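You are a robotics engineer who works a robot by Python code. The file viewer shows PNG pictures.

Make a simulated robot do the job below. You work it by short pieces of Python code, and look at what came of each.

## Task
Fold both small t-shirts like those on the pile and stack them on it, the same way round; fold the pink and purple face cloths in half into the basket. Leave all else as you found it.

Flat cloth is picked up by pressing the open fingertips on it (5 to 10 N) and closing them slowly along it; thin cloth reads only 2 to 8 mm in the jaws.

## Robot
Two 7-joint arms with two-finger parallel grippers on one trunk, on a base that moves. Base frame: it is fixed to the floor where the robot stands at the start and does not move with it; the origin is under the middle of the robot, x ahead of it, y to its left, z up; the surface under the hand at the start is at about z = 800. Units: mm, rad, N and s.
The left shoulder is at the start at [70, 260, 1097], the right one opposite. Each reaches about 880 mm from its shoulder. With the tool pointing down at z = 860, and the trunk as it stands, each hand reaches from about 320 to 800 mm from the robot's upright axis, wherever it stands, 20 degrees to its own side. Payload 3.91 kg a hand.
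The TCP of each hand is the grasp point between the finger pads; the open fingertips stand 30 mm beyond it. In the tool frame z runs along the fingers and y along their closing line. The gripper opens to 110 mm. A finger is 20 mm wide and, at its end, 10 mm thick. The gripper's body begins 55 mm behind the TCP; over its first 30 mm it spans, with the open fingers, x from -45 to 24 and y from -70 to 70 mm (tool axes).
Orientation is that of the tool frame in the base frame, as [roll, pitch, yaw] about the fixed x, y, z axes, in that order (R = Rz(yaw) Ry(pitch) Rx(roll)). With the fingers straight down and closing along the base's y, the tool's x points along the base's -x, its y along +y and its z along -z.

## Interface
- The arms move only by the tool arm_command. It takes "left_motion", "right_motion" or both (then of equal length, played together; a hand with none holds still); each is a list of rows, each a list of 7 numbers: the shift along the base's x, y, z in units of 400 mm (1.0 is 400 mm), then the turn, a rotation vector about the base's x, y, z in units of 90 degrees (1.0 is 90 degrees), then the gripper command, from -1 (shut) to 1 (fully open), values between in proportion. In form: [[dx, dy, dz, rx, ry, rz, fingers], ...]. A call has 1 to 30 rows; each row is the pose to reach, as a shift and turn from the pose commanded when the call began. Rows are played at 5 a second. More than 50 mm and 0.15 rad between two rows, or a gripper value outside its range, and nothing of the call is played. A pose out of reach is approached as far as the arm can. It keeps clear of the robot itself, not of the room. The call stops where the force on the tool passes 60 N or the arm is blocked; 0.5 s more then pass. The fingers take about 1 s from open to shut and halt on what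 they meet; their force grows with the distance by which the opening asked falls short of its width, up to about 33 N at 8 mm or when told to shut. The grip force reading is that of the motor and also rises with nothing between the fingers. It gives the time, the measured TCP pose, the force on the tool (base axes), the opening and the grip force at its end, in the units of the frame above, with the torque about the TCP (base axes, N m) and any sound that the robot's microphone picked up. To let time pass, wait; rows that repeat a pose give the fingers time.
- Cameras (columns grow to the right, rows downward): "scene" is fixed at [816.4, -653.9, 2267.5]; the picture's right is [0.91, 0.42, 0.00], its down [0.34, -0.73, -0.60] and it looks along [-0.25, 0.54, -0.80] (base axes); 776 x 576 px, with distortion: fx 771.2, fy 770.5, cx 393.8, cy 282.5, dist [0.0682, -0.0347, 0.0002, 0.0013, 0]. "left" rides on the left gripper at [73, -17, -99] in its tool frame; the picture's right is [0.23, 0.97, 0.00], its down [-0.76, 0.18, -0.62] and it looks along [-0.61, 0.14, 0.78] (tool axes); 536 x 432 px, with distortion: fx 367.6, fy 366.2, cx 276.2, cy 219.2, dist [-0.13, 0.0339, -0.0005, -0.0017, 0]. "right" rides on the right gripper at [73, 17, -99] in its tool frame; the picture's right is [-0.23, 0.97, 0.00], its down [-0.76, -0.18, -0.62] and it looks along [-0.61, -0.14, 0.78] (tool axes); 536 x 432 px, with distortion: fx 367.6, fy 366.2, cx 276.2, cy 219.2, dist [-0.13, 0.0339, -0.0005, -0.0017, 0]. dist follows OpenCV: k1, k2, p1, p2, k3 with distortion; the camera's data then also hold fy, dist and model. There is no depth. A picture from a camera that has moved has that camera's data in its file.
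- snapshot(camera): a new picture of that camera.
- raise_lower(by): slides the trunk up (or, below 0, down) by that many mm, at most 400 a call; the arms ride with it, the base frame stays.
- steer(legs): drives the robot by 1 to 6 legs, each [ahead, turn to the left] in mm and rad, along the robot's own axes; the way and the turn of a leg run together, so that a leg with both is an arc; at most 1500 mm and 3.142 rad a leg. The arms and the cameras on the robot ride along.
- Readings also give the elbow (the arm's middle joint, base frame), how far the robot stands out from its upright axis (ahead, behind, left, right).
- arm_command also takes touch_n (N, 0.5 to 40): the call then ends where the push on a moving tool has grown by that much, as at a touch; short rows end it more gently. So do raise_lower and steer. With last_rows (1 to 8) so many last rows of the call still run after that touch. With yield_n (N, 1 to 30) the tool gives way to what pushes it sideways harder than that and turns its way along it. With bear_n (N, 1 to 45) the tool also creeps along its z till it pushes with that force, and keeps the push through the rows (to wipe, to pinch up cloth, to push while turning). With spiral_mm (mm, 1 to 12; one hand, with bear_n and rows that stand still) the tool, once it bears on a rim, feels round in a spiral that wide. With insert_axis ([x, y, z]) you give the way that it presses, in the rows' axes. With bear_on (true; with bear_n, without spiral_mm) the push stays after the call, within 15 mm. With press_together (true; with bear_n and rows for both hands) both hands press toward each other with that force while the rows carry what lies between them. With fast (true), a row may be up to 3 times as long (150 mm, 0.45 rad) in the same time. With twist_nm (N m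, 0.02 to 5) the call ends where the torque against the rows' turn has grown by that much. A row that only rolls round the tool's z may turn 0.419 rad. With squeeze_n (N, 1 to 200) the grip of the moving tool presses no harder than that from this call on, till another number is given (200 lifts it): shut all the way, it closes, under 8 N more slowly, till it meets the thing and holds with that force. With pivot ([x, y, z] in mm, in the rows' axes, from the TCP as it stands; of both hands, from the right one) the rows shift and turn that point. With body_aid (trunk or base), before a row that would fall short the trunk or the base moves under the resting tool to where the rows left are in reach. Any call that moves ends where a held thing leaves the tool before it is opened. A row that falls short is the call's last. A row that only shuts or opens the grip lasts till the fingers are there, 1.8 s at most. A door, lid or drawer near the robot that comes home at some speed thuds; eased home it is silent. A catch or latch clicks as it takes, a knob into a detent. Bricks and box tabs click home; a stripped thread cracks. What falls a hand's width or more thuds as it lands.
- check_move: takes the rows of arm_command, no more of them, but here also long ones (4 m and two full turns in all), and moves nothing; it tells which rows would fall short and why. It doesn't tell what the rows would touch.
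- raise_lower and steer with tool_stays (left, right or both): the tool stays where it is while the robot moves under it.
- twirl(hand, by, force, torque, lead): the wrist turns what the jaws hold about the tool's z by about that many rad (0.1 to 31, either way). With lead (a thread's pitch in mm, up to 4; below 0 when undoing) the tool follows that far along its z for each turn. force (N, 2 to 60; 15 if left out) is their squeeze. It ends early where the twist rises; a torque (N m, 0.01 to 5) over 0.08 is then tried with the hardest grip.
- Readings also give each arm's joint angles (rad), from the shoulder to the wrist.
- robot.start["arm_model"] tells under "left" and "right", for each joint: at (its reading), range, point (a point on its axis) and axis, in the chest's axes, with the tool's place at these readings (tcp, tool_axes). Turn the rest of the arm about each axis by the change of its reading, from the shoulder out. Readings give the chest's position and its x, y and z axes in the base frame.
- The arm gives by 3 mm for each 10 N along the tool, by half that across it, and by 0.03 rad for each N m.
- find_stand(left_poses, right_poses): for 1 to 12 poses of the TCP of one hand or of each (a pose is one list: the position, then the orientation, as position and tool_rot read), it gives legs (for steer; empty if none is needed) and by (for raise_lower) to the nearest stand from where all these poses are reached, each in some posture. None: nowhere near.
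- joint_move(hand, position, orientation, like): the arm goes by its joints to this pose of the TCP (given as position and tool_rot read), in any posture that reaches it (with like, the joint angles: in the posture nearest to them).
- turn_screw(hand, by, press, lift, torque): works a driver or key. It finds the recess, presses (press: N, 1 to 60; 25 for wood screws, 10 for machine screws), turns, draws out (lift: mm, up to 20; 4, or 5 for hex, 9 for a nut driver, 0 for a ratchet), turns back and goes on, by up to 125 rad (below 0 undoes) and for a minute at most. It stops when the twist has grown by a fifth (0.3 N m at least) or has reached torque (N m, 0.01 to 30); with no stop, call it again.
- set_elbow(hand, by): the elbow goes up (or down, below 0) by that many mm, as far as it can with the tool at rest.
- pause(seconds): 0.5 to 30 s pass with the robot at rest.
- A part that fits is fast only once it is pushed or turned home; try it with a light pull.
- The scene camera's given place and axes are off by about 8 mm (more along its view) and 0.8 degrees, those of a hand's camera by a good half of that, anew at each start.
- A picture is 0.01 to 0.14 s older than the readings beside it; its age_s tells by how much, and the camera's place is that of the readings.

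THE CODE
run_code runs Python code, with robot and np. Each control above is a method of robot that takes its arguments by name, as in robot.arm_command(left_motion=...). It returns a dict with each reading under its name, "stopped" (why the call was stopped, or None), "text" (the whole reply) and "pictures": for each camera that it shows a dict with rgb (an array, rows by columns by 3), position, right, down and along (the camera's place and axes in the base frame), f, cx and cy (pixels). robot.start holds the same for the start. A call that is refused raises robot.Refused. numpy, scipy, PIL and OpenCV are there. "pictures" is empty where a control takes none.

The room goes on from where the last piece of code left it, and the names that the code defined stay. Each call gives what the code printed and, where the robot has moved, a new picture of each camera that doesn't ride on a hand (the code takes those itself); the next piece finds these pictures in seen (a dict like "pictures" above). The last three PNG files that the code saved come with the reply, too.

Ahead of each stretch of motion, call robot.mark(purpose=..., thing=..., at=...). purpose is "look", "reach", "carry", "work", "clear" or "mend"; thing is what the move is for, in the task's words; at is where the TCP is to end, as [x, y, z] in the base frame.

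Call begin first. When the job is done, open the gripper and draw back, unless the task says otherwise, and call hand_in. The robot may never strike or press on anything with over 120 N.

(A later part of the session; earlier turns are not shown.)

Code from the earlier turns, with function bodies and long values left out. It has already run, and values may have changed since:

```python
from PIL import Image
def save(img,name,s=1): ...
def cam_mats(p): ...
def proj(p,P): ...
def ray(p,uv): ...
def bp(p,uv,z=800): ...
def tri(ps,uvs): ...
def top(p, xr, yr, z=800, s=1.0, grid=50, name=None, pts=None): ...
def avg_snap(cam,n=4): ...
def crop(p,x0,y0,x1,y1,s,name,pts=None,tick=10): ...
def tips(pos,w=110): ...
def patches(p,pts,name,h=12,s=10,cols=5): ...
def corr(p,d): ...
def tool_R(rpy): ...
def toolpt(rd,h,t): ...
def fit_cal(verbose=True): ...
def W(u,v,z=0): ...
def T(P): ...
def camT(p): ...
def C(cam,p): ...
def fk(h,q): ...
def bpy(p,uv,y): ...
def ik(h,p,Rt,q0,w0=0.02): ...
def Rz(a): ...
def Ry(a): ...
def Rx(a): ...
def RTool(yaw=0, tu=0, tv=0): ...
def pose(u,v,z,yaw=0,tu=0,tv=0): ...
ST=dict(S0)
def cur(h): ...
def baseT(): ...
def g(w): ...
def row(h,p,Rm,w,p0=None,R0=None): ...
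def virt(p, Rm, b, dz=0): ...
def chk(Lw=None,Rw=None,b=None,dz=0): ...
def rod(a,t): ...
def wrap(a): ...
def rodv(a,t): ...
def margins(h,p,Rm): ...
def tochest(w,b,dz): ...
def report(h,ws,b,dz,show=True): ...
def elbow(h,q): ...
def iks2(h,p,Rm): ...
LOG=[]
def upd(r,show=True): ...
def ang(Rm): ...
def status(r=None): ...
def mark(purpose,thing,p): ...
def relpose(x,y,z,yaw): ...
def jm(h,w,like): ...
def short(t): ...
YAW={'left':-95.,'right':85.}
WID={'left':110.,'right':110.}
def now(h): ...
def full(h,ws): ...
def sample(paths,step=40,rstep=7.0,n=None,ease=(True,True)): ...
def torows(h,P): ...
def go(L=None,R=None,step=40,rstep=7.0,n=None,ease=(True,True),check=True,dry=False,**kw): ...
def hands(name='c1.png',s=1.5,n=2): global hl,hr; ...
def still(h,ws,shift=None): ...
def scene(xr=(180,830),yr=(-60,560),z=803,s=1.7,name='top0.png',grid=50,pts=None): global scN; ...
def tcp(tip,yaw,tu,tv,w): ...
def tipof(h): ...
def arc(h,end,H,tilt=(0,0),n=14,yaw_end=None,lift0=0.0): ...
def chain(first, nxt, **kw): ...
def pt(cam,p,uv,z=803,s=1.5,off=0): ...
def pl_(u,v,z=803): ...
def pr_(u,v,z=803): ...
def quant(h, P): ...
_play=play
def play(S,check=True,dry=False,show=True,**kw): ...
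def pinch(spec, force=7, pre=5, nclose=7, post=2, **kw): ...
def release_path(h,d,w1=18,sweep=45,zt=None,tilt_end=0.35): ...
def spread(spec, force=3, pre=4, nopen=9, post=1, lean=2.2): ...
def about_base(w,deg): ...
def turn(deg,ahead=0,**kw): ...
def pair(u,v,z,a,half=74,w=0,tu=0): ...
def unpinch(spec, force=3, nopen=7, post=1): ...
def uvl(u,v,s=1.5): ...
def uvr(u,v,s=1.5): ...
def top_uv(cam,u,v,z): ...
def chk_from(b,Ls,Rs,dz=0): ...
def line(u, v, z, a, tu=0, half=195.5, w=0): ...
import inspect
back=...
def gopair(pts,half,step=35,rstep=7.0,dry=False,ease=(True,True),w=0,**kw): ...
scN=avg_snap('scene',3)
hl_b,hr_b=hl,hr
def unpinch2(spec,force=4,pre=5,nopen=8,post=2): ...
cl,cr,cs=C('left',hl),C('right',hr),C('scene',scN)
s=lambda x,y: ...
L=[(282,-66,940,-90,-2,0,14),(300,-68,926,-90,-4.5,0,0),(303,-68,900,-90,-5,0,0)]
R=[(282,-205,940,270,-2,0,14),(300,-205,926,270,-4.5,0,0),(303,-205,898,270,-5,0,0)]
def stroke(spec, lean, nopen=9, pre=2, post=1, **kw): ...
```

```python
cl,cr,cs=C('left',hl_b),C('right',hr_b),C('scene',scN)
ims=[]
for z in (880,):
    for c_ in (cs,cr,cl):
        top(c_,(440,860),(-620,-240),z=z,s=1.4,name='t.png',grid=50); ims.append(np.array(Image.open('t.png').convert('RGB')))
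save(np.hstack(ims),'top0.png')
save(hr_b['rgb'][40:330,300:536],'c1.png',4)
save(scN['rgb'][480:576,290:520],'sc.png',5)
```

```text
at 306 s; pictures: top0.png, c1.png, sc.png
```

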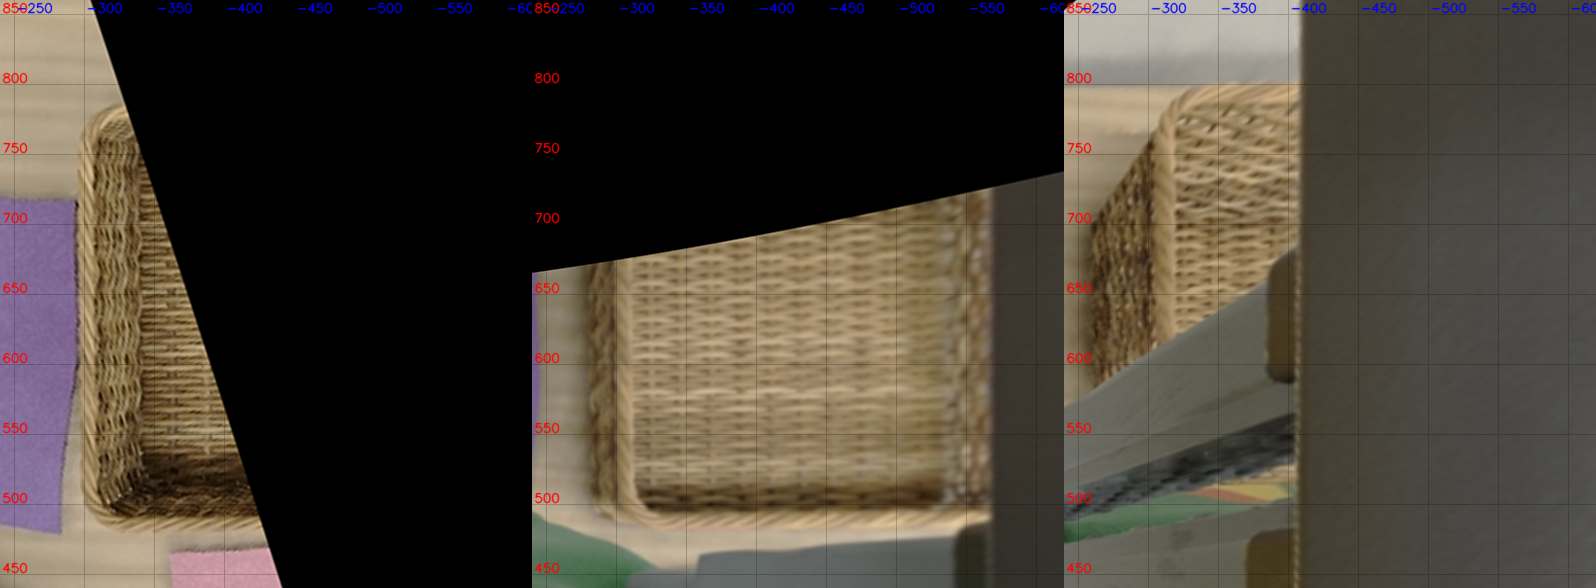

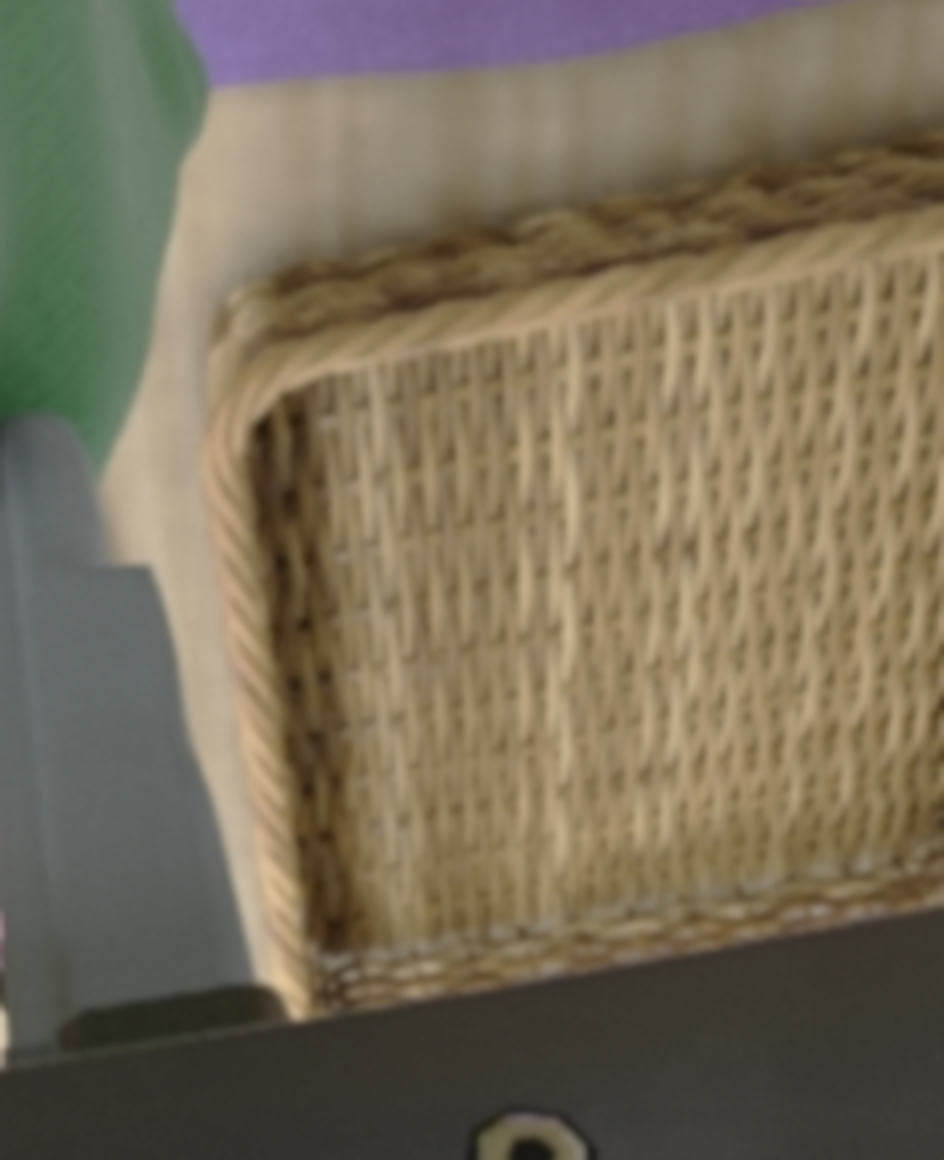

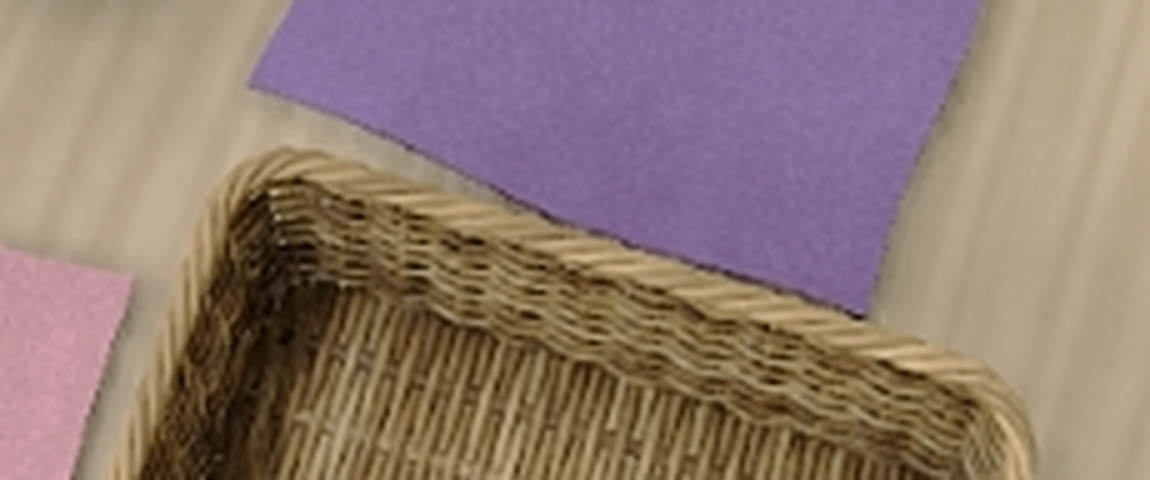

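```python
P0=robot.start['pictures']; print(P0.keys())
save(np.hstack([P0['left']['rgb'],P0['right']['rgb']]),'c1.png',1.5)
names=[k for k,v in globals().items() if isinstance(v,dict) and 'rgb' in v]; print(names)
for k in names:
    p=globals()[k]
    print(k,T(p['position']).round(0),T(p['along']).round(2)) if 'position' in p else None
save(scN['rgb'],'sc.png',1.5)
for i,e in enumerate(LOG[:8]): print(i,e.get('time'),{k:v for k,v in e.items() if 'base' in k or 'stands' in k})
print(ST['text'])
```

```text
dict_keys(['scene', 'right', 'left'])
['sc', 'l', 'sc0', 'scc', 'sT', 'sc1', 'l1', 'r1', 'l2', 'r2', 'sc2', 'l3', 'r3', 'sc3', 'hl', 'hr', 'scN', 'cS', 'cL', 'cR', 'cs', 'hl_b', 'hr_b', 'cl', 'cr', 'c_']
sc [ 728. -751. 2268.] [-0.18  0.57 -0.8 ]
l [ 370.  443. 1011.] [ 0.62  0.06 -0.78]
sc0 [ 728. -751. 2268.] [-0.18  0.57 -0.8 ]
scc [ 729. -751. 2266.] [-0.18  0.56 -0.81]
sT [ 629. -836. 2266.] [-0.11  0.58 -0.81]
sc1 [ 728. -751. 2268.] [-0.18  0.57 -0.8 ]
l1 [ 480.  415. 1138.] [ 0.07 -0.62 -0.78]
r1 [ 422. -350. 1138.] [ 0.22  0.58 -0.78]
l2 [-471.  424. 1138.] [ 0.61  0.14 -0.78]
r2 [ 296.  464. 1137.] [-0.61  0.14 -0.78]
sc2 [ 728. -751. 2268.] [-0.18  0.57 -0.8 ]
l3 [ 540.  737. 1137.] [ 0.09 -0.62 -0.78]
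r3 [ 513.  -29. 1138.] [ 0.19  0.59 -0.78]
sc3 [ 728. -751. 2268.] [-0.18  0.57 -0.8 ]
hl [253.   5. 999.] [ 0.07 -0.61 -0.79]
hr [ 286. -130.  994.] [-0.21 -0.61 -0.77]
scN [ 728. -751. 2268.] [-0.18  0.57 -0.8 ]
cS [ 629. -836. 2266.] [-0.11  0.58 -0.81]
cL [ 286.   11. 1076.] [-0.05 -0.62 -0.78]
cR [ 301. -183. 1081.] [-0.48 -0.39 -0.79]
cs [ 629. -836. 2266.] [-0.11  0.58 -0.81]
hl_b [ 421.   11. 1223.] [ 0.15 -0.61 -0.78]
hr_b [ 456. -132. 1222.] [-0.15 -0.61 -0.78]
cl [ 421.  -50. 1216.] [ 0.07 -0.62 -0.78]
cr [ 432. -187. 1221.] [-0.22 -0.58 -0.78]
c_ [ 421.  -50. 1216.] [ 0.07 -0.62 -0.78]
0 3.3 {'stands out': [440.0, 280.0, 640.0, 330.0]}
1 8.4 {'stands out': [510.0, 280.0, 640.0, 330.0]}
2 13.2 {'stands out': [550.0, 280.0, 640.0, 500.0]}
3 17.9 {'stands out': [550.0, 280.0, 640.0, 500.0]}
4 23.8 {'stands out': [550.0, 280.0, 640.0, 500.0]}
5 25.0 {'stands out': [550.0, 280.0, 640.0, 500.0]}
6 27.9 {'stands out': [710.0, 280.0, 330.0, 420.0]}
7 29.1 {'stands out': [710.0, 280.0, 330.0, 420.0]}
time: 305.7
left_position: [268.1, -34.1, 899.5]
left_tool_rot: [-3.056, -0.002, 1.696]
left_wrist_force: [0.7, -0.2, 2.0]
left_mean force: [0.61, -0.32, 1.99]
left_moment: [0.09, -0.03, 0.01]
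left_width: 84.2
left_grip_force: 0.2
left_joint angles: [1.538, -0.213, -1.953, 1.499, -1.121, 0.035, 2.656]
left_elbow: [448.0, 119.0, 1252.0]
right_position: [284.5, -170.2, 898.0]
right_tool_rot: [-3.061, 0.0, 1.696]
right_wrist_force: [0.0, 0.0, 0.9]
right_mean force: [0.02, -0.08, 0.45]
right_moment: [0.01, -0.1, 0.02]
right_width: 84.2
right_grip_force: 0.3
right_joint angles: [1.702, 0.201, -2.278, 1.564, -0.965, 0.166, -2.726]
right_elbow: [119.0, -209.0, 1305.0]
left joints allow a turn about the tool's z of: [5.934, -0.349]
right joints allow a turn about the tool's z of: [5.934, -0.349]
trunk travel left (down, up): [-786.0, 154.0]
robot x, y, heading: [39.6, 326.1, -0.814]
stands out: [590.0, 280.0, 330.0, 390.0]
chest position: [40.0, 329.2, 1275.3]
chest axes: [[0.6881, -0.7256, 0.0], [0.7256, 0.6881, -0.0001], [0.0001, 0.0001, 1.0]]
at 306 s; pictures: c1.png, sc.png
```

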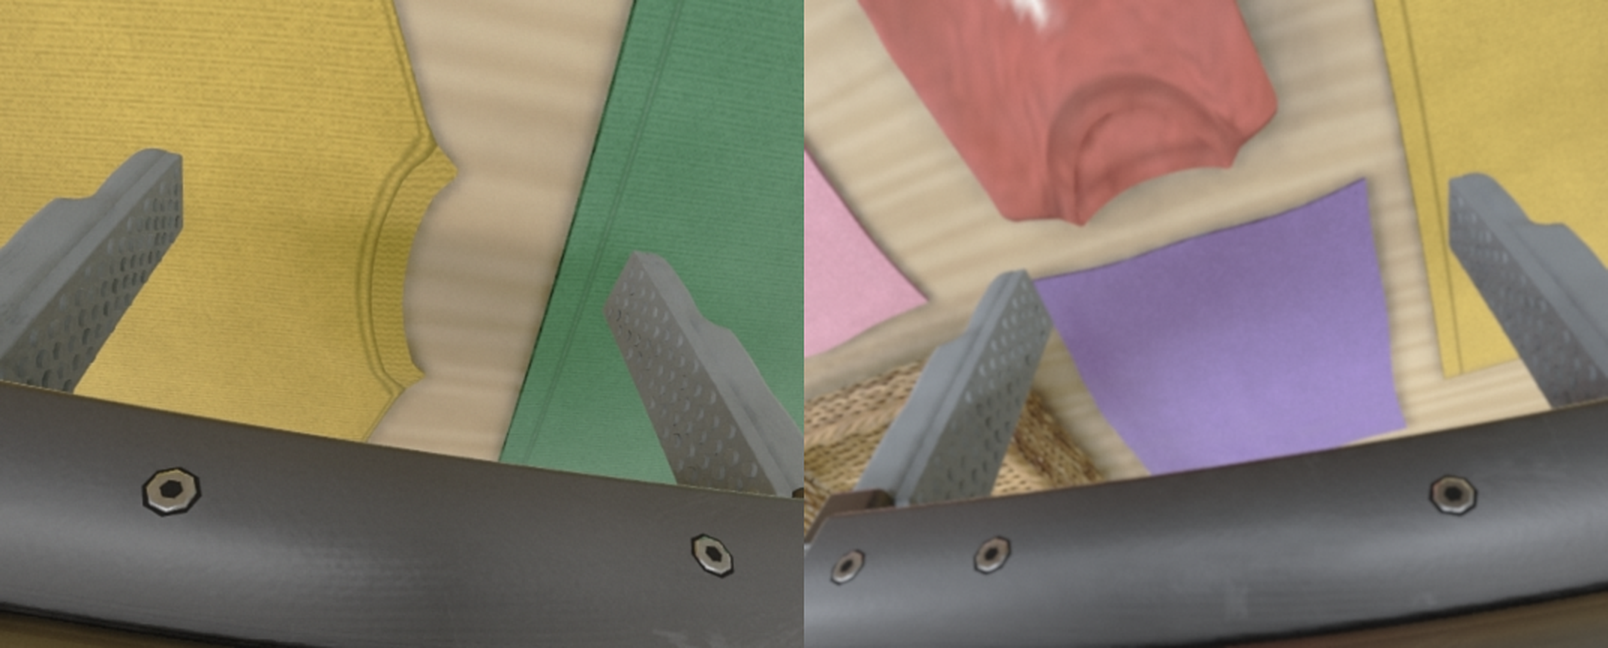

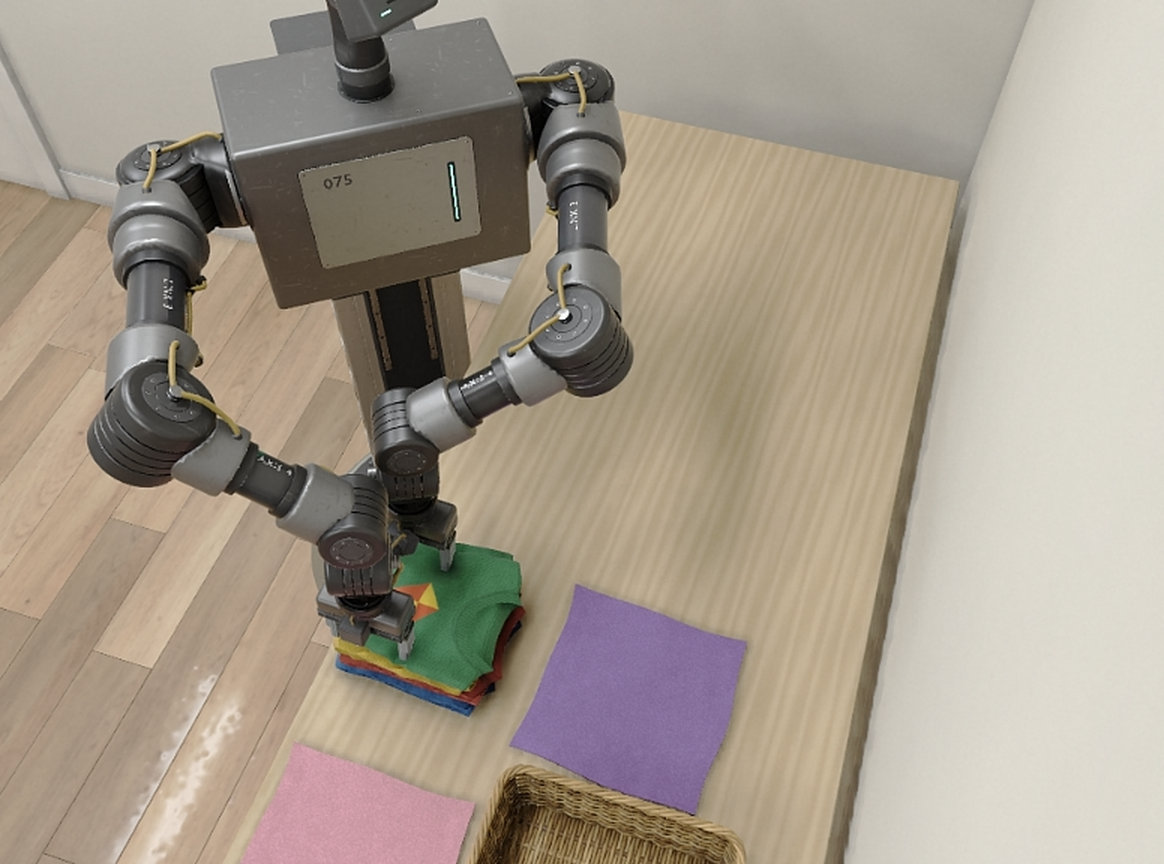

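```python
def LR(u,v,z,tu=0,half=105,w=0,a=0): return line(u,v,z,a,tu,half,w)
def test(b,seq,lead=True):
    Ls=[back(p[0],b) for p in seq]; Rs=[back(p[1],b) for p in seq]
    pl=[(330,-20,1000,-110,0,0,40),(400,-20,1000,-130,0,0,40)]; pr=[(300,-200,1000,200,0,0,40),(290,-170,1000,100,0,0,40)]
    return short(chk(pl+Ls,pr+Rs))
purple=[LR(600,-136,1000),LR(600,-136,832),LR(600,-136,1060)]
basket=[LR(735,-468,1060,10),LR(735,-468,975,12),LR(625,-468,842,18),LR(585,-468,845,0),LR(585,-468,1000)]
pink=[LR(330,-465,1000),LR(330,-465,832),LR(330,-465,1060)]
for pos,h1,h2 in [((70,-300),17,-15),((70,-330),20,-12),((70,-380),24,-6),((50,-330),19,-12),((90,-330),21,-14)]:
    print(pos,'purple',test((*pos,h1),purple)); print('   basket+pink',test((*pos,h2),basket+pink))
```

```text
(70, -300) purple R[3, 4, 5] joint 3, 7 at its end (1 is  5.0 mm and 1.292 rad
   basket+pink R[3, 4, 5, 6, 7, 8, 9, 10] joint 3, 7 at its end (1 is  80.0 mm and 2.059 rad
(70, -330) purple R[3, 4, 5] joint 3, 7 at its end (1 is  6.0 mm and 1.239 rad
   basket+pink R[3, 4, 5, 6, 7, 8, 9, 10] joint 3, 7 at its end (1 is  73.0 mm and 2.007 rad
(70, -380) purple R[3, 4, 5] joint 3, 7 at its end (1 is  9.0 mm and 1.187 rad
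   basket+pink R[3, 4, 5, 6, 7, 8, 9, 10] joint 3, 7 at its end (1 is  63.0 mm and 1.902 rad
(50, -330) purple R[3, 4, 5] joint 3, 7 at its end (1 is  11.0 mm and 1.292 rad
   basket+pink R[3, 4, 5, 6, 7, 8, 9, 10] joint 3, 7 at its end (1 is  81.0 mm and 2.042 rad
(90, -330) purple R[3, 4, 5] joint 3, 7 at its end (1 is  4.0 mm and 1.187 rad
   basket+pink R[3, 4, 5, 6, 7, 8, 9, 10] joint 3, 7 at its end (1 is  67.0 mm and 1.99 rad
at 306 s; pictures: scene
```

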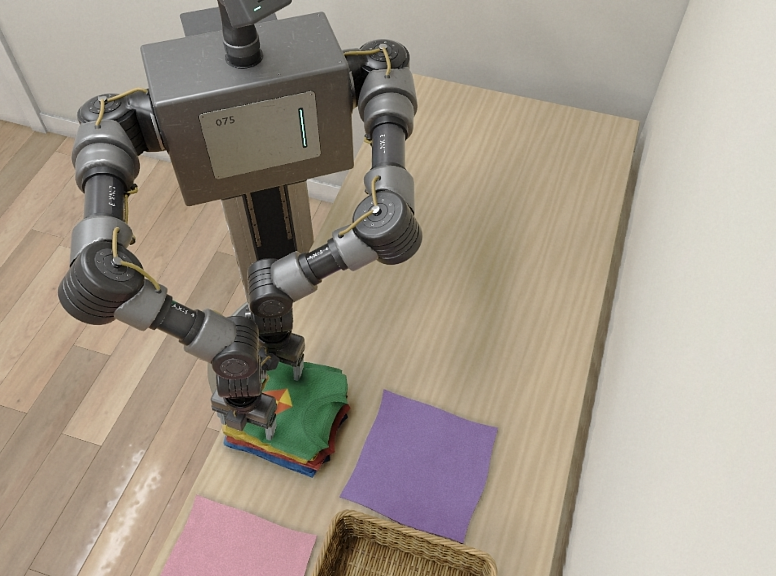

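```python
def unwrap(rows):
    prev=np.zeros(3)
    for r_ in rows:
        rv=np.array(r_[3:6]); n=np.linalg.norm(rv)
        if n>1e-6:
            c=[rv*(1+4*k/n) for k in(-1,0,1)]; rv=min(c,key=lambda x:np.linalg.norm(x-prev))
        r_[3:6]=map(float,rv); prev=rv
    return rows
def chk2(Lw,Rw):
    kw={h+'_motion':unwrap([row(h,np.array(w[:3],float),RTool(*w[3:6]),40) for w in ws]) for h,ws in(('left',Lw),('right',Rw)) if ws is not None}
    try: return robot.check_move(**kw)['text']
    except robot.Refused as e: return 'REFUSED '+str(e)
def back(w,b):
    bu,bv,ba=baseT(); M=Rz(np.radians(ba-b[2])); p=M@np.array([w[0]-b[0],w[1]-b[1],w[2]])+[bu,bv,0]
    t=M@np.array([w[4],w[5],0.])
    return (*p,w[3]+ba-b[2],t[0],t[1],w[6])
def test(b,seq):
    Ls=[back(p[0],b) for p in seq]; Rs=[back(p[1],b) for p in seq]
    pl=[(330,-20,1000,-110,0,0,40),(400,-20,1000,-130,0,0,40)]; pr=[(300,-200,1000,200,0,0,40),(290,-170,1000,100,0,0,40)]
    return short(chk2(pl+Ls,pr+Rs))
for pos,h1,h2 in [((70,-300),17,-15),((70,-330),20,-12),((70,-380),24,-6),((50,-330),19,-12),((90,-330),21,-14)]:
    print(pos,'purple',test((*pos,h1),purple)); print('   basket+pink',test((*pos,h2),basket+pink))
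```

```text
(70, -300) purple every row is in reach
   basket+pink R[8, 10] joint 3, 4 at its end (1 is  9.0 mm and 0.0 rad
(70, -330) purple every row is in reach
   basket+pink R[8, 9, 10] joint 4 at its end (1 is at  27.0 mm and 0.0 rad
(70, -380) purple every row is in reach
   basket+pink R[8, 9, 10] joint 3, 4 at its end (1 is  40.0 mm and 0.0 rad
(50, -330) purple every row is in reach
   basket+pink R[8, 10] joint 4 at its end (1 is at  7.0 mm and 0.0 rad
(90, -330) purple every row is in reach
   basket+pink R[8, 9, 10] joint 4 at its end (1 is at  37.0 mm and 0.0 rad
at 306 s; pictures: scene
```

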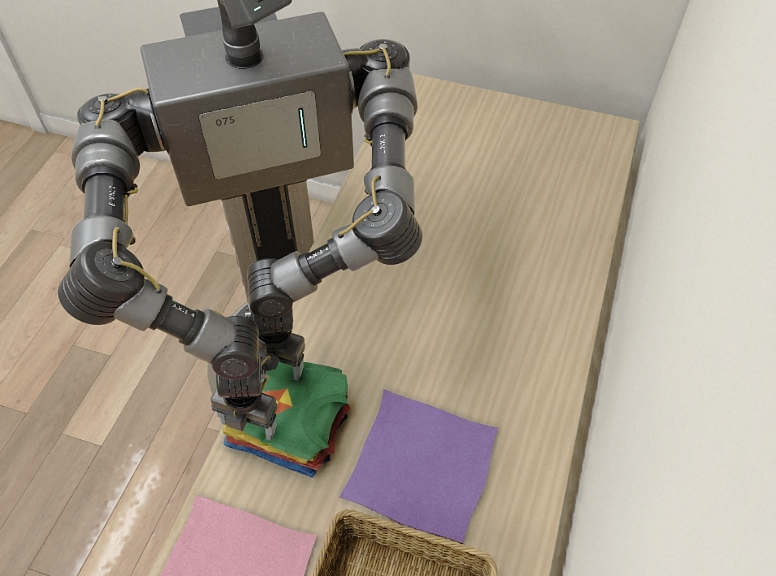

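```python
for pos,h1,h2 in [((50,-300),16,-14),((40,-300),16,-12),((30,-320),18,-10),((40,-280),14,-16),((50,-280),14,-12),((40,-320),18,-5),((20,-360),20,-6)]:
    print(pos,h2,'purple',test((*pos,h1),purple)); print('   basket+pink',test((*pos,h2),basket+pink+basket[:1]))
```

```text
(50, -300) -14 purple every row is in reach
   basket+pink R[10] joint 3, 4 at its end (1 is  23.0 mm and 0.017 rad
(40, -300) -12 purple every row is in reach
   basket+pink R[10] joint 3, 4 at its end (1 is  23.0 mm and 0.017 rad
(30, -320) -10 purple every row is in reach
   basket+pink R[10] joint 3, 4 at its end (1 is  12.0 mm and 0.017 rad
(40, -280) -16 purple every row is in reach
   basket+pink R[3, 4, 11] joint 3 at its end (1 is at  11.0 mm and 0.035 rad
(50, -280) -12 purple every row is in reach
   basket+pink R[10] joint 3, 4 at its end (1 is  65.0 mm and 0.0 rad
(40, -320) -5 purple every row is in reach
   basket+pink R[8, 9, 10, 11] joint 4 at its end (1 is at  29.0 mm and 0.0 rad
(20, -360) -6 purple every row is in reach
   basket+pink R[10] joint 3, 4 at its end (1 is  35.0 mm and 0.017 rad
at 306 s; pictures: scene
```

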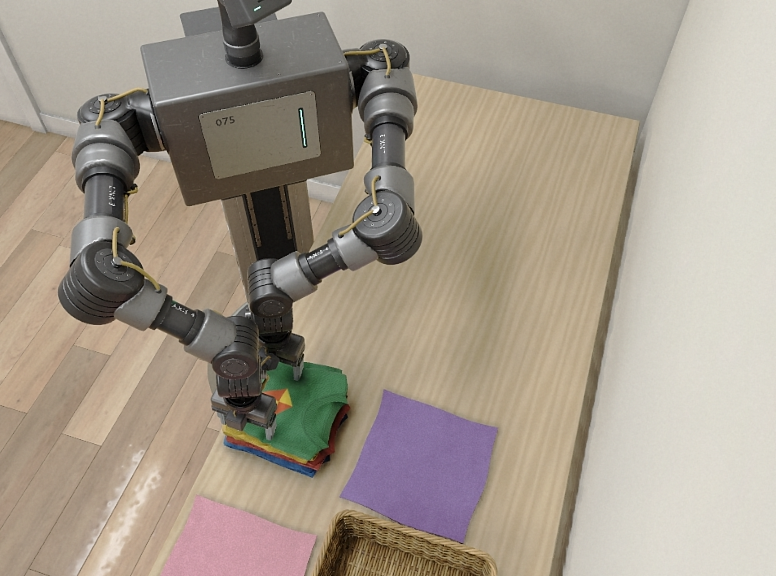

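```python
def LR(u,v,z,tu=0,half=98,w=0,a=0):
    l,r=line(u,v,z,a,tu,half,w); return l,(*r[:3],r[3]+180,*r[4:])
def test(b,seq):
    Ls=[back(p[0],b) for p in seq]; Rs=[back(p[1],b) for p in seq]
    pl=[(330,-50,1000,-110,0,0,40)]; pr=[(290,-200,1000,250,0,0,40)]
    return short(chk2(pl+Ls,pr+Rs))
purple=[LR(600,-136,1000),LR(600,-136,832),LR(600,-136,1060)]
basket=[LR(735,-468,1060,10),LR(735,-468,975,12),LR(625,-468,842,18),LR(585,-468,845,0),LR(585,-468,1000)]
pink=[LR(350,-465,980),LR(330,-465,832),LR(345,-465,960),LR(410,-465,1060)]
for pos,h1,h2 in [((44,-305),16,-14),((44,-320),18,-13),((36,-305),16,-14),((52,-305),16,-14)]:
    print(pos,h2,'purple',test((*pos,h1),purple)); print('   basket+pink',test((*pos,h2),basket+pink+basket[:1]))
top(C('right',hr_b),(-800,400),(-1800,-200),z=0,s=0.6,name='top0.png',grid=100)
print([np.round(back(w,(44,-305,16))) for w in LR(600,-136,1000)])
```

```text
(44, -305) -14 purple every row is in reach
   basket+pink every row is in reach
(44, -320) -13 purple every row is in reach
   basket+pink every row is in reach
(36, -305) -14 purple every row is in reach
   basket+pink R[2, 11] joint 3 at its end (1 is at  8.0 mm and 0.017 rad
(52, -305) -14 purple every row is in reach
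   basket+pink every row is in reach
[array([ 522., -111., 1000., -160.,    0.,    0.,    0.]), array([ 338., -179., 1000.,  200.,    0.,    0.,    0.])]
at 306 s; pictures: scene, top0.png
```

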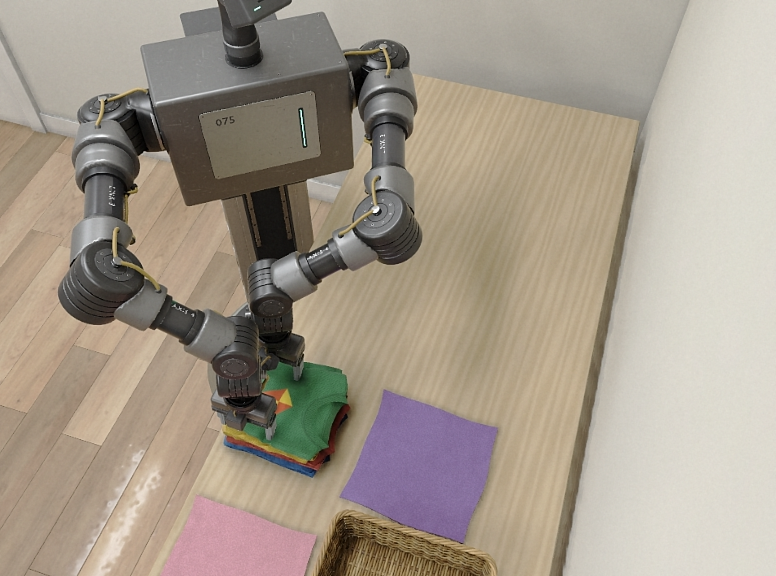

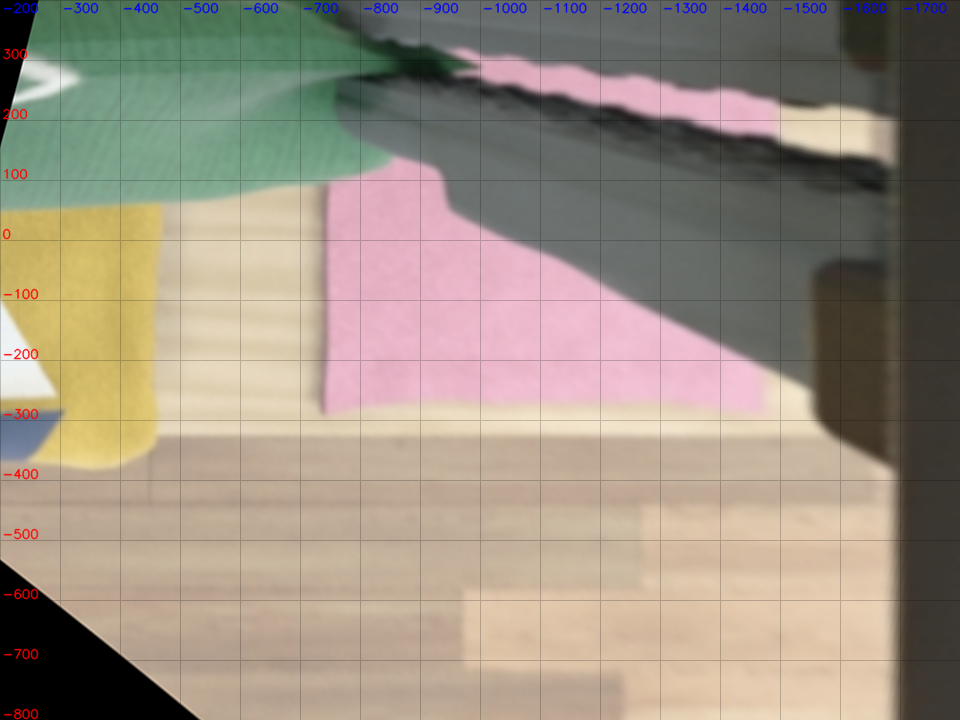

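```python
bP=(48,-315,18)
Lh,Rh=[back(w,bP) for w in LR(600,-136,990,w=40)]
print(np.round(Lh),np.round(Rh))
L=[(262,-67,935,-90,-4,0,84),(300,-60,985,-102,0,0,70),(420,-80,1000,-135,0,0,50),Lh]
R=[(261,-204,935,270,-4,0,84),(262,-205,985,258,0,0,70),(290,-195,1000,225,0,0,50),Rh]
mark('clear','green t-shirt',Lh)
go(L,R,step=36,rstep=7.5)
hands('c1.png')
scene((150,550),(-350,50),885,2.4,'top0.png',grid=50)
```

```text
[ 515. -120.  990. -162.    0.    0.   40.] [ 329. -181.  990.  198.    0.    0.   40.]
t 309.0 base [ 80.2 318.6 -53.8] chest z 1275.4
left [ 515.4 -120.   989. ] [-161.9   -0.2    0. ] F [-0.1 -0.5 -0.1] w 40.0 gf 0.0 q [ 1.81  0.01 -2.23  1.21 -1.02  0.45  0.93]
right [ 329.5 -181.2  989.4] [-161.8   -0.1    0.3] F [-0.5  0.1 -0.2] w 40.3 gf 0.0 q [ 1.76  0.16 -2.    1.51 -1.18  0.22 -1.47]
at 309 s; pictures: scene, c1.png, top0.png
```

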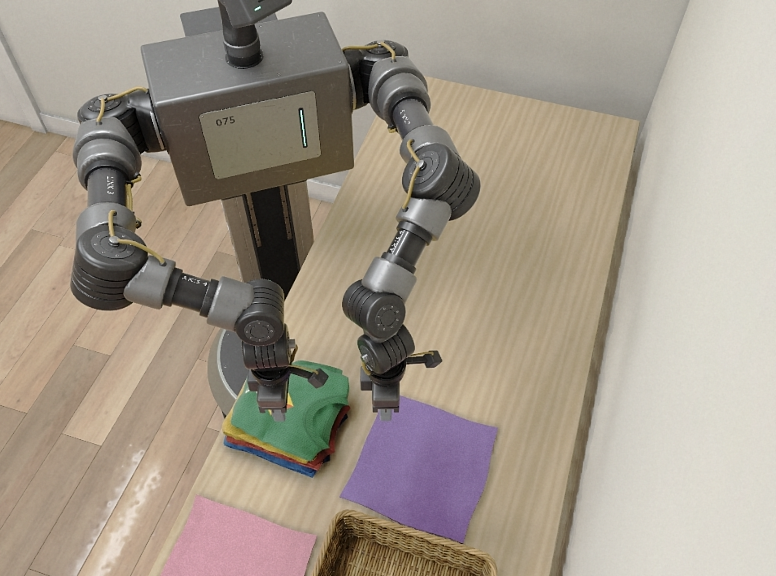

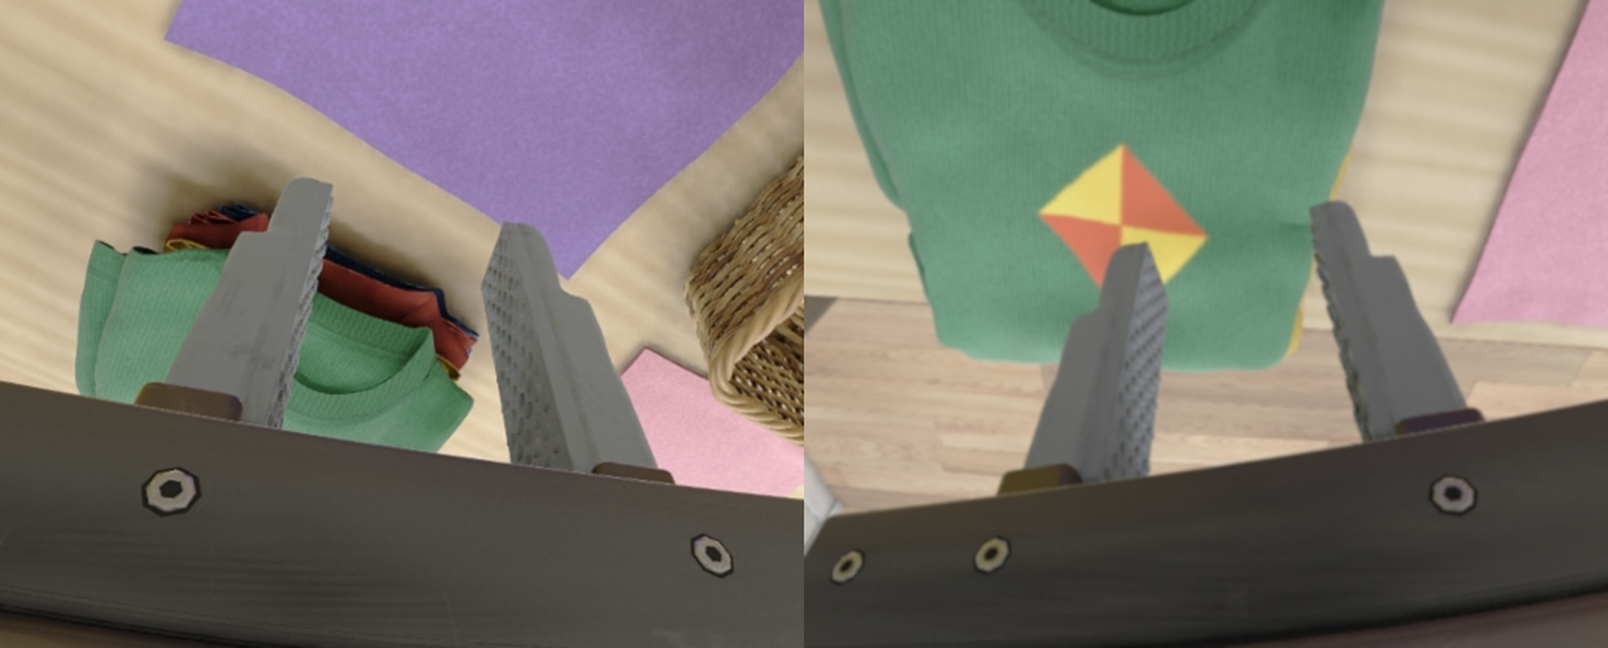

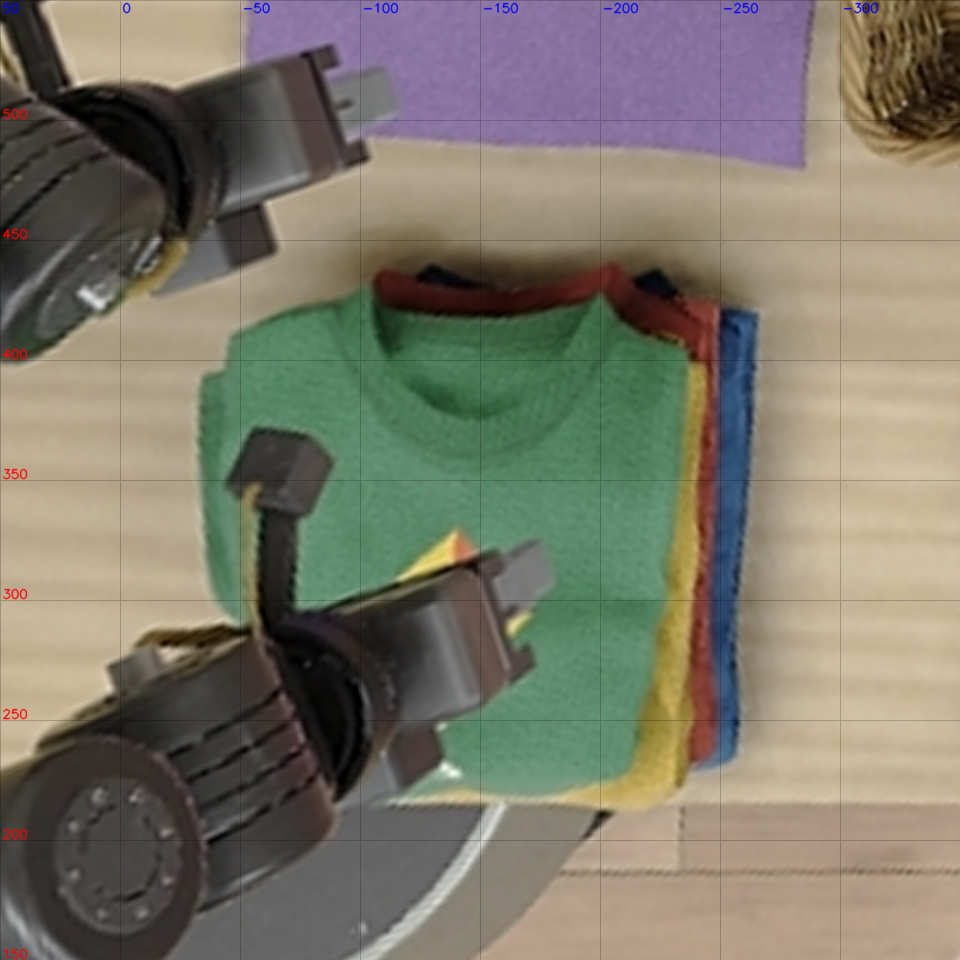

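```python
mark('reach','purple face cloth',LR(600,-136,990)[0])
a0=baseT()[2]
r=robot.steer(legs=[[-110.,float(np.radians(-36.2))],[736.,0.]]); upd(r,False)
for h in YAW: YAW[h]+=baseT()[2]-a0
status(r); print(r['text'][:200])
hands('c1.png')
scene((150,850),(-450,100),803,1.5,'top0.png',grid=50)
```

```text
t 314.7 base [  54.8 -315.6  -89.5] chest z 1275.3
left [ 146.9 -927.8  987.9] [162.3  -0.1   0.4] F [ 0.1 -1.   0. ] w 40.0 gf 0.0 q [ 1.81  0.01 -2.23  1.21 -1.02  0.45  0.93]
right [ -40.2 -868.4  988.1] [162.5   0.    0.5] F [-0.2 -0.1 -0.3] w 40.3 gf 0.1 q [ 1.76  0.16 -2.    1.52 -1.18  0.22 -1.47]
time: 314.7
left_position: [262.0, -902.1, 987.9]
left_tool_rot: [-3.136, 0.003, -0.183]
left_wrist_force: [0.2, -1.0, 0.0]
left_moment: [0.13, 0.02, 0.0]
left_width: 40.0
left_grip_force: 0.0
left_jo
at 315 s; pictures: scene, c1.png, top0.png
```

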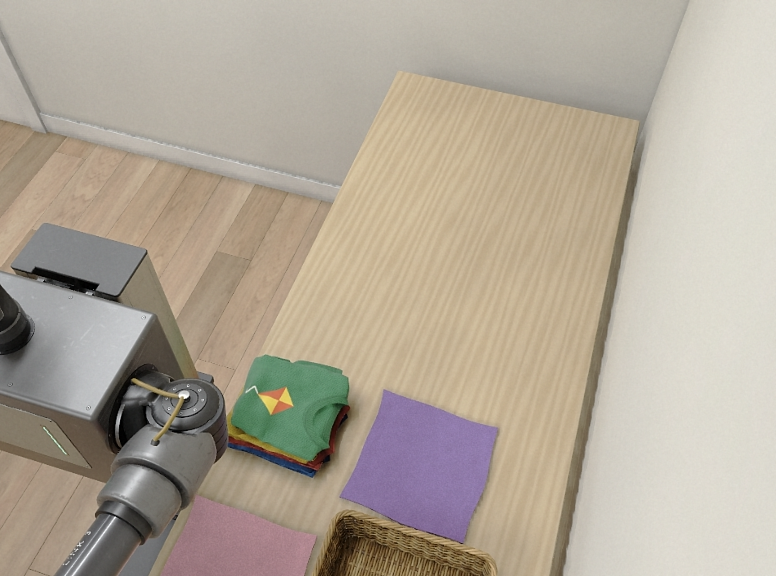

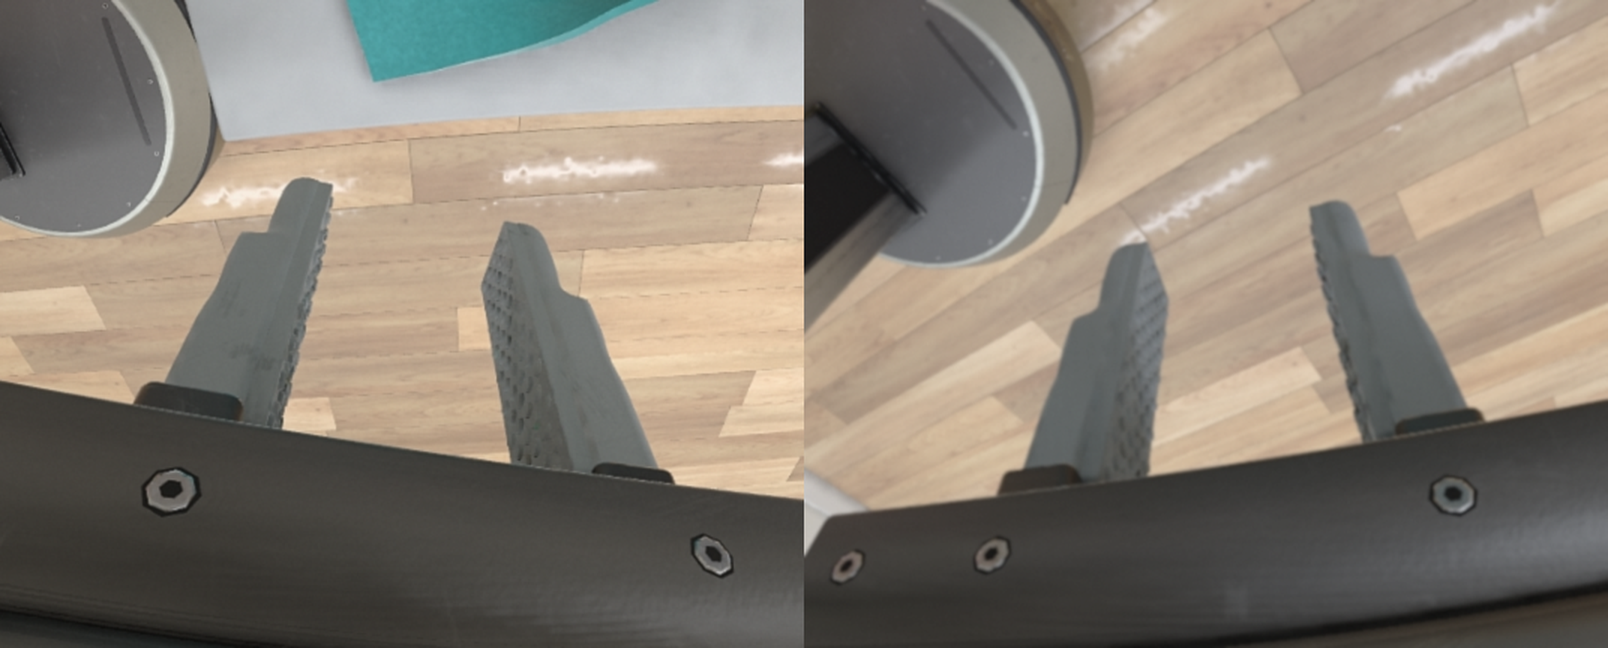

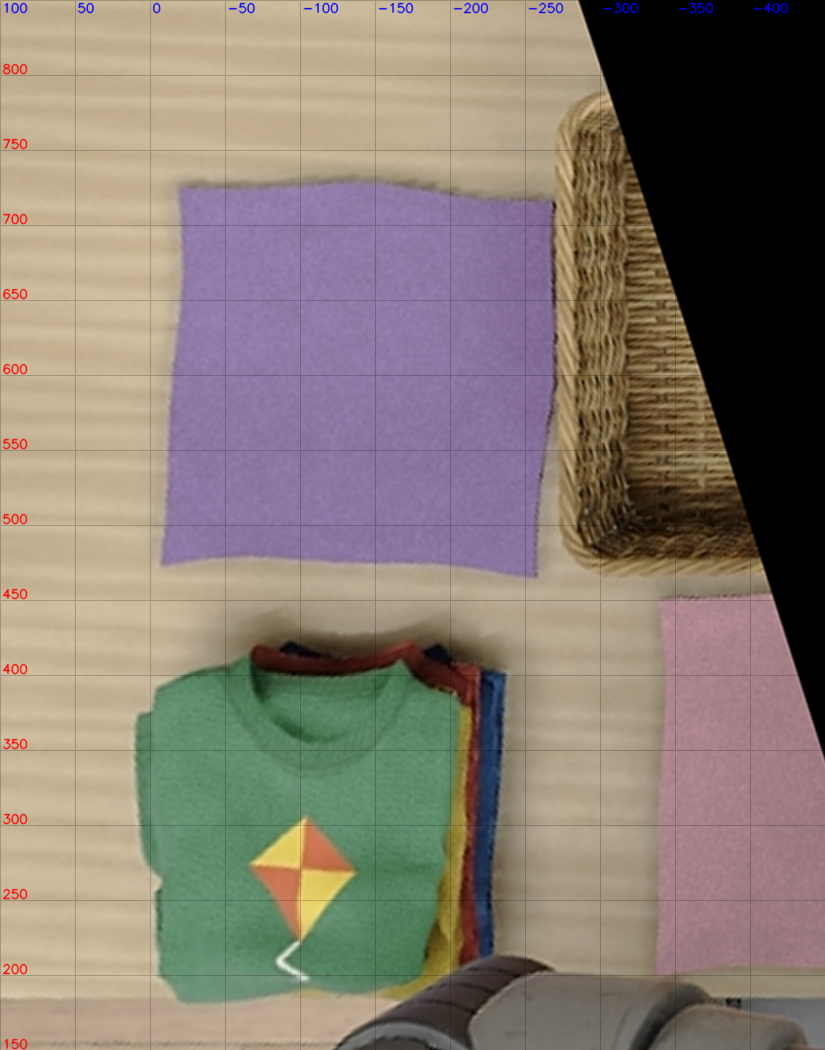

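```python
scP=scN; hl_g=hl
cl=C('left',hl); print(cl['position'].round(0),cl['along'].round(2))
for z in (450,600,700,800,850,900):
    print(z,'corner',pl_(228,140,z).round(0),'near edge',pl_(800,105,z).round(0),'side edge',pl_(188,0,z).round(0),'teal',pl_(375,80,z).round(0),pl_(650,0,z).round(0))
save(hl['rgb'][:200],'c1.png',2.5)
```

```text
[ 215. -935. 1079.] [-0.62  0.05 -0.78]
450 corner [  14. -698.  450.] near edge [   14. -1372.   450.] side edge [ 167. -696.  450.] teal [  66. -879.  450.] [  130. -1172.   450.]
600 corner [  62. -755.  600.] near edge [   62. -1268.   600.] side edge [ 178. -753.  600.] teal [ 101. -892.  600.] [  150. -1116.   600.]
700 corner [  94. -792.  700.] near edge [   94. -1198.   700.] side edge [ 186. -791.  700.] teal [ 125. -901.  700.] [  164. -1078.   700.]
800 corner [ 126. -830.  800.] near edge [  126. -1129.   800.] side edge [ 193. -829.  800.] teal [ 148. -910.  800.] [  177. -1040.   800.]
850 corner [ 142. -849.  850.] near edge [  142. -1094.   850.] side edge [ 197. -848.  850.] teal [ 160. -914.  850.] [  184. -1021.   850.]
900 corner [ 158. -868.  900.] near edge [  157. -1059.   900.] side edge [ 201. -867.  900.] teal [ 172. -919.  900.] [  190. -1002.   900.]
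at 315 s; pictures: c1.png
```

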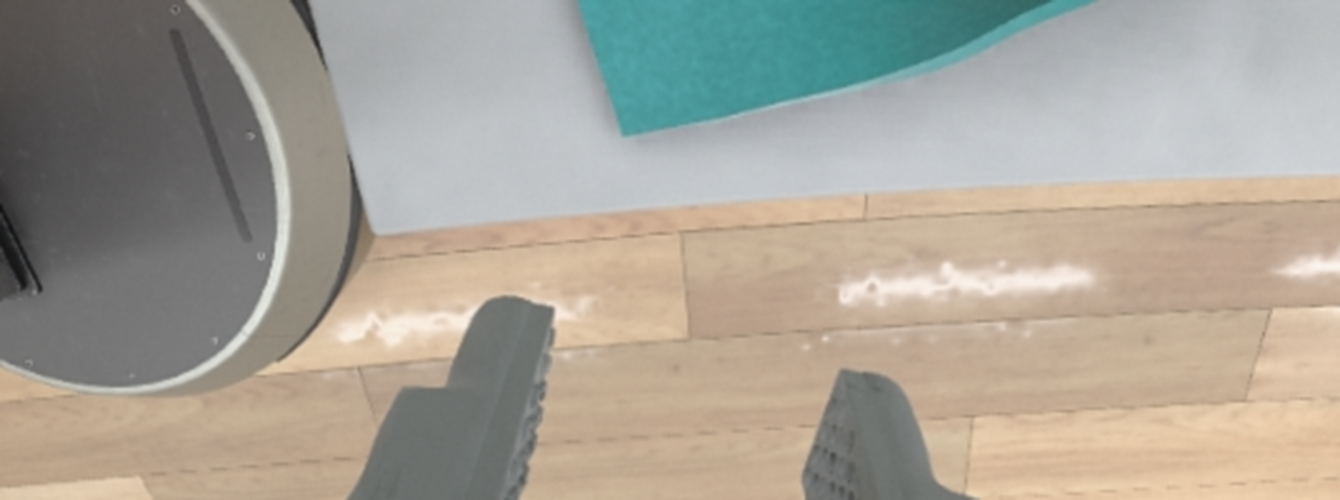

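```python
l0,r0=now('left'),now('right')
mark('reach','purple face cloth',LR(600,-136,900)[0])
go([(l0[0]+8,l0[1]+225,1000,l0[3],0,0,40)],[(r0[0]+8,r0[1]+205,1000,r0[3],0,0,40)],step=42)
turn(107.5)
hands('c1.png')
```

```text
t 317.5 base [  57.3 -312.9  -89.6] chest z 1274.7
left [ 154.6 -701.  1001. ] [162.4  -0.1  -0.2] F [-0.3 -0.2  0.1] w 40.0 gf 0.2 q [ 1.89  0.18 -2.03  2.21 -1.07  0.02  1.65]
right [ -32.4 -660.9 1001.6] [162.5   0.2  -0.2] F [-0.4  0.2 -0.2] w 40.3 gf 0.0 q [ 1.81  0.14 -1.89  2.33 -1.2  -0.03 -0.68]
t 322.2 base [  50.3 -313.4   18.1] chest z 1274.7
left [ 391.6  -99.3 1001.2] [-90.    0.3  -0.1] F [ 0.4  0.6 -0.2] w 40.0 gf 0.1 q [ 1.89  0.18 -2.03  2.21 -1.07  0.02  1.65]
right [ 410.5 -289.7 1001.4] [-89.9   0.1   0.1] F [-0.2 -0.3 -0.3] w 40.3 gf 0.0 q [ 1.8   0.14 -1.89  2.33 -1.2  -0.03 -0.69]
at 322 s; pictures: scene, c1.png
```

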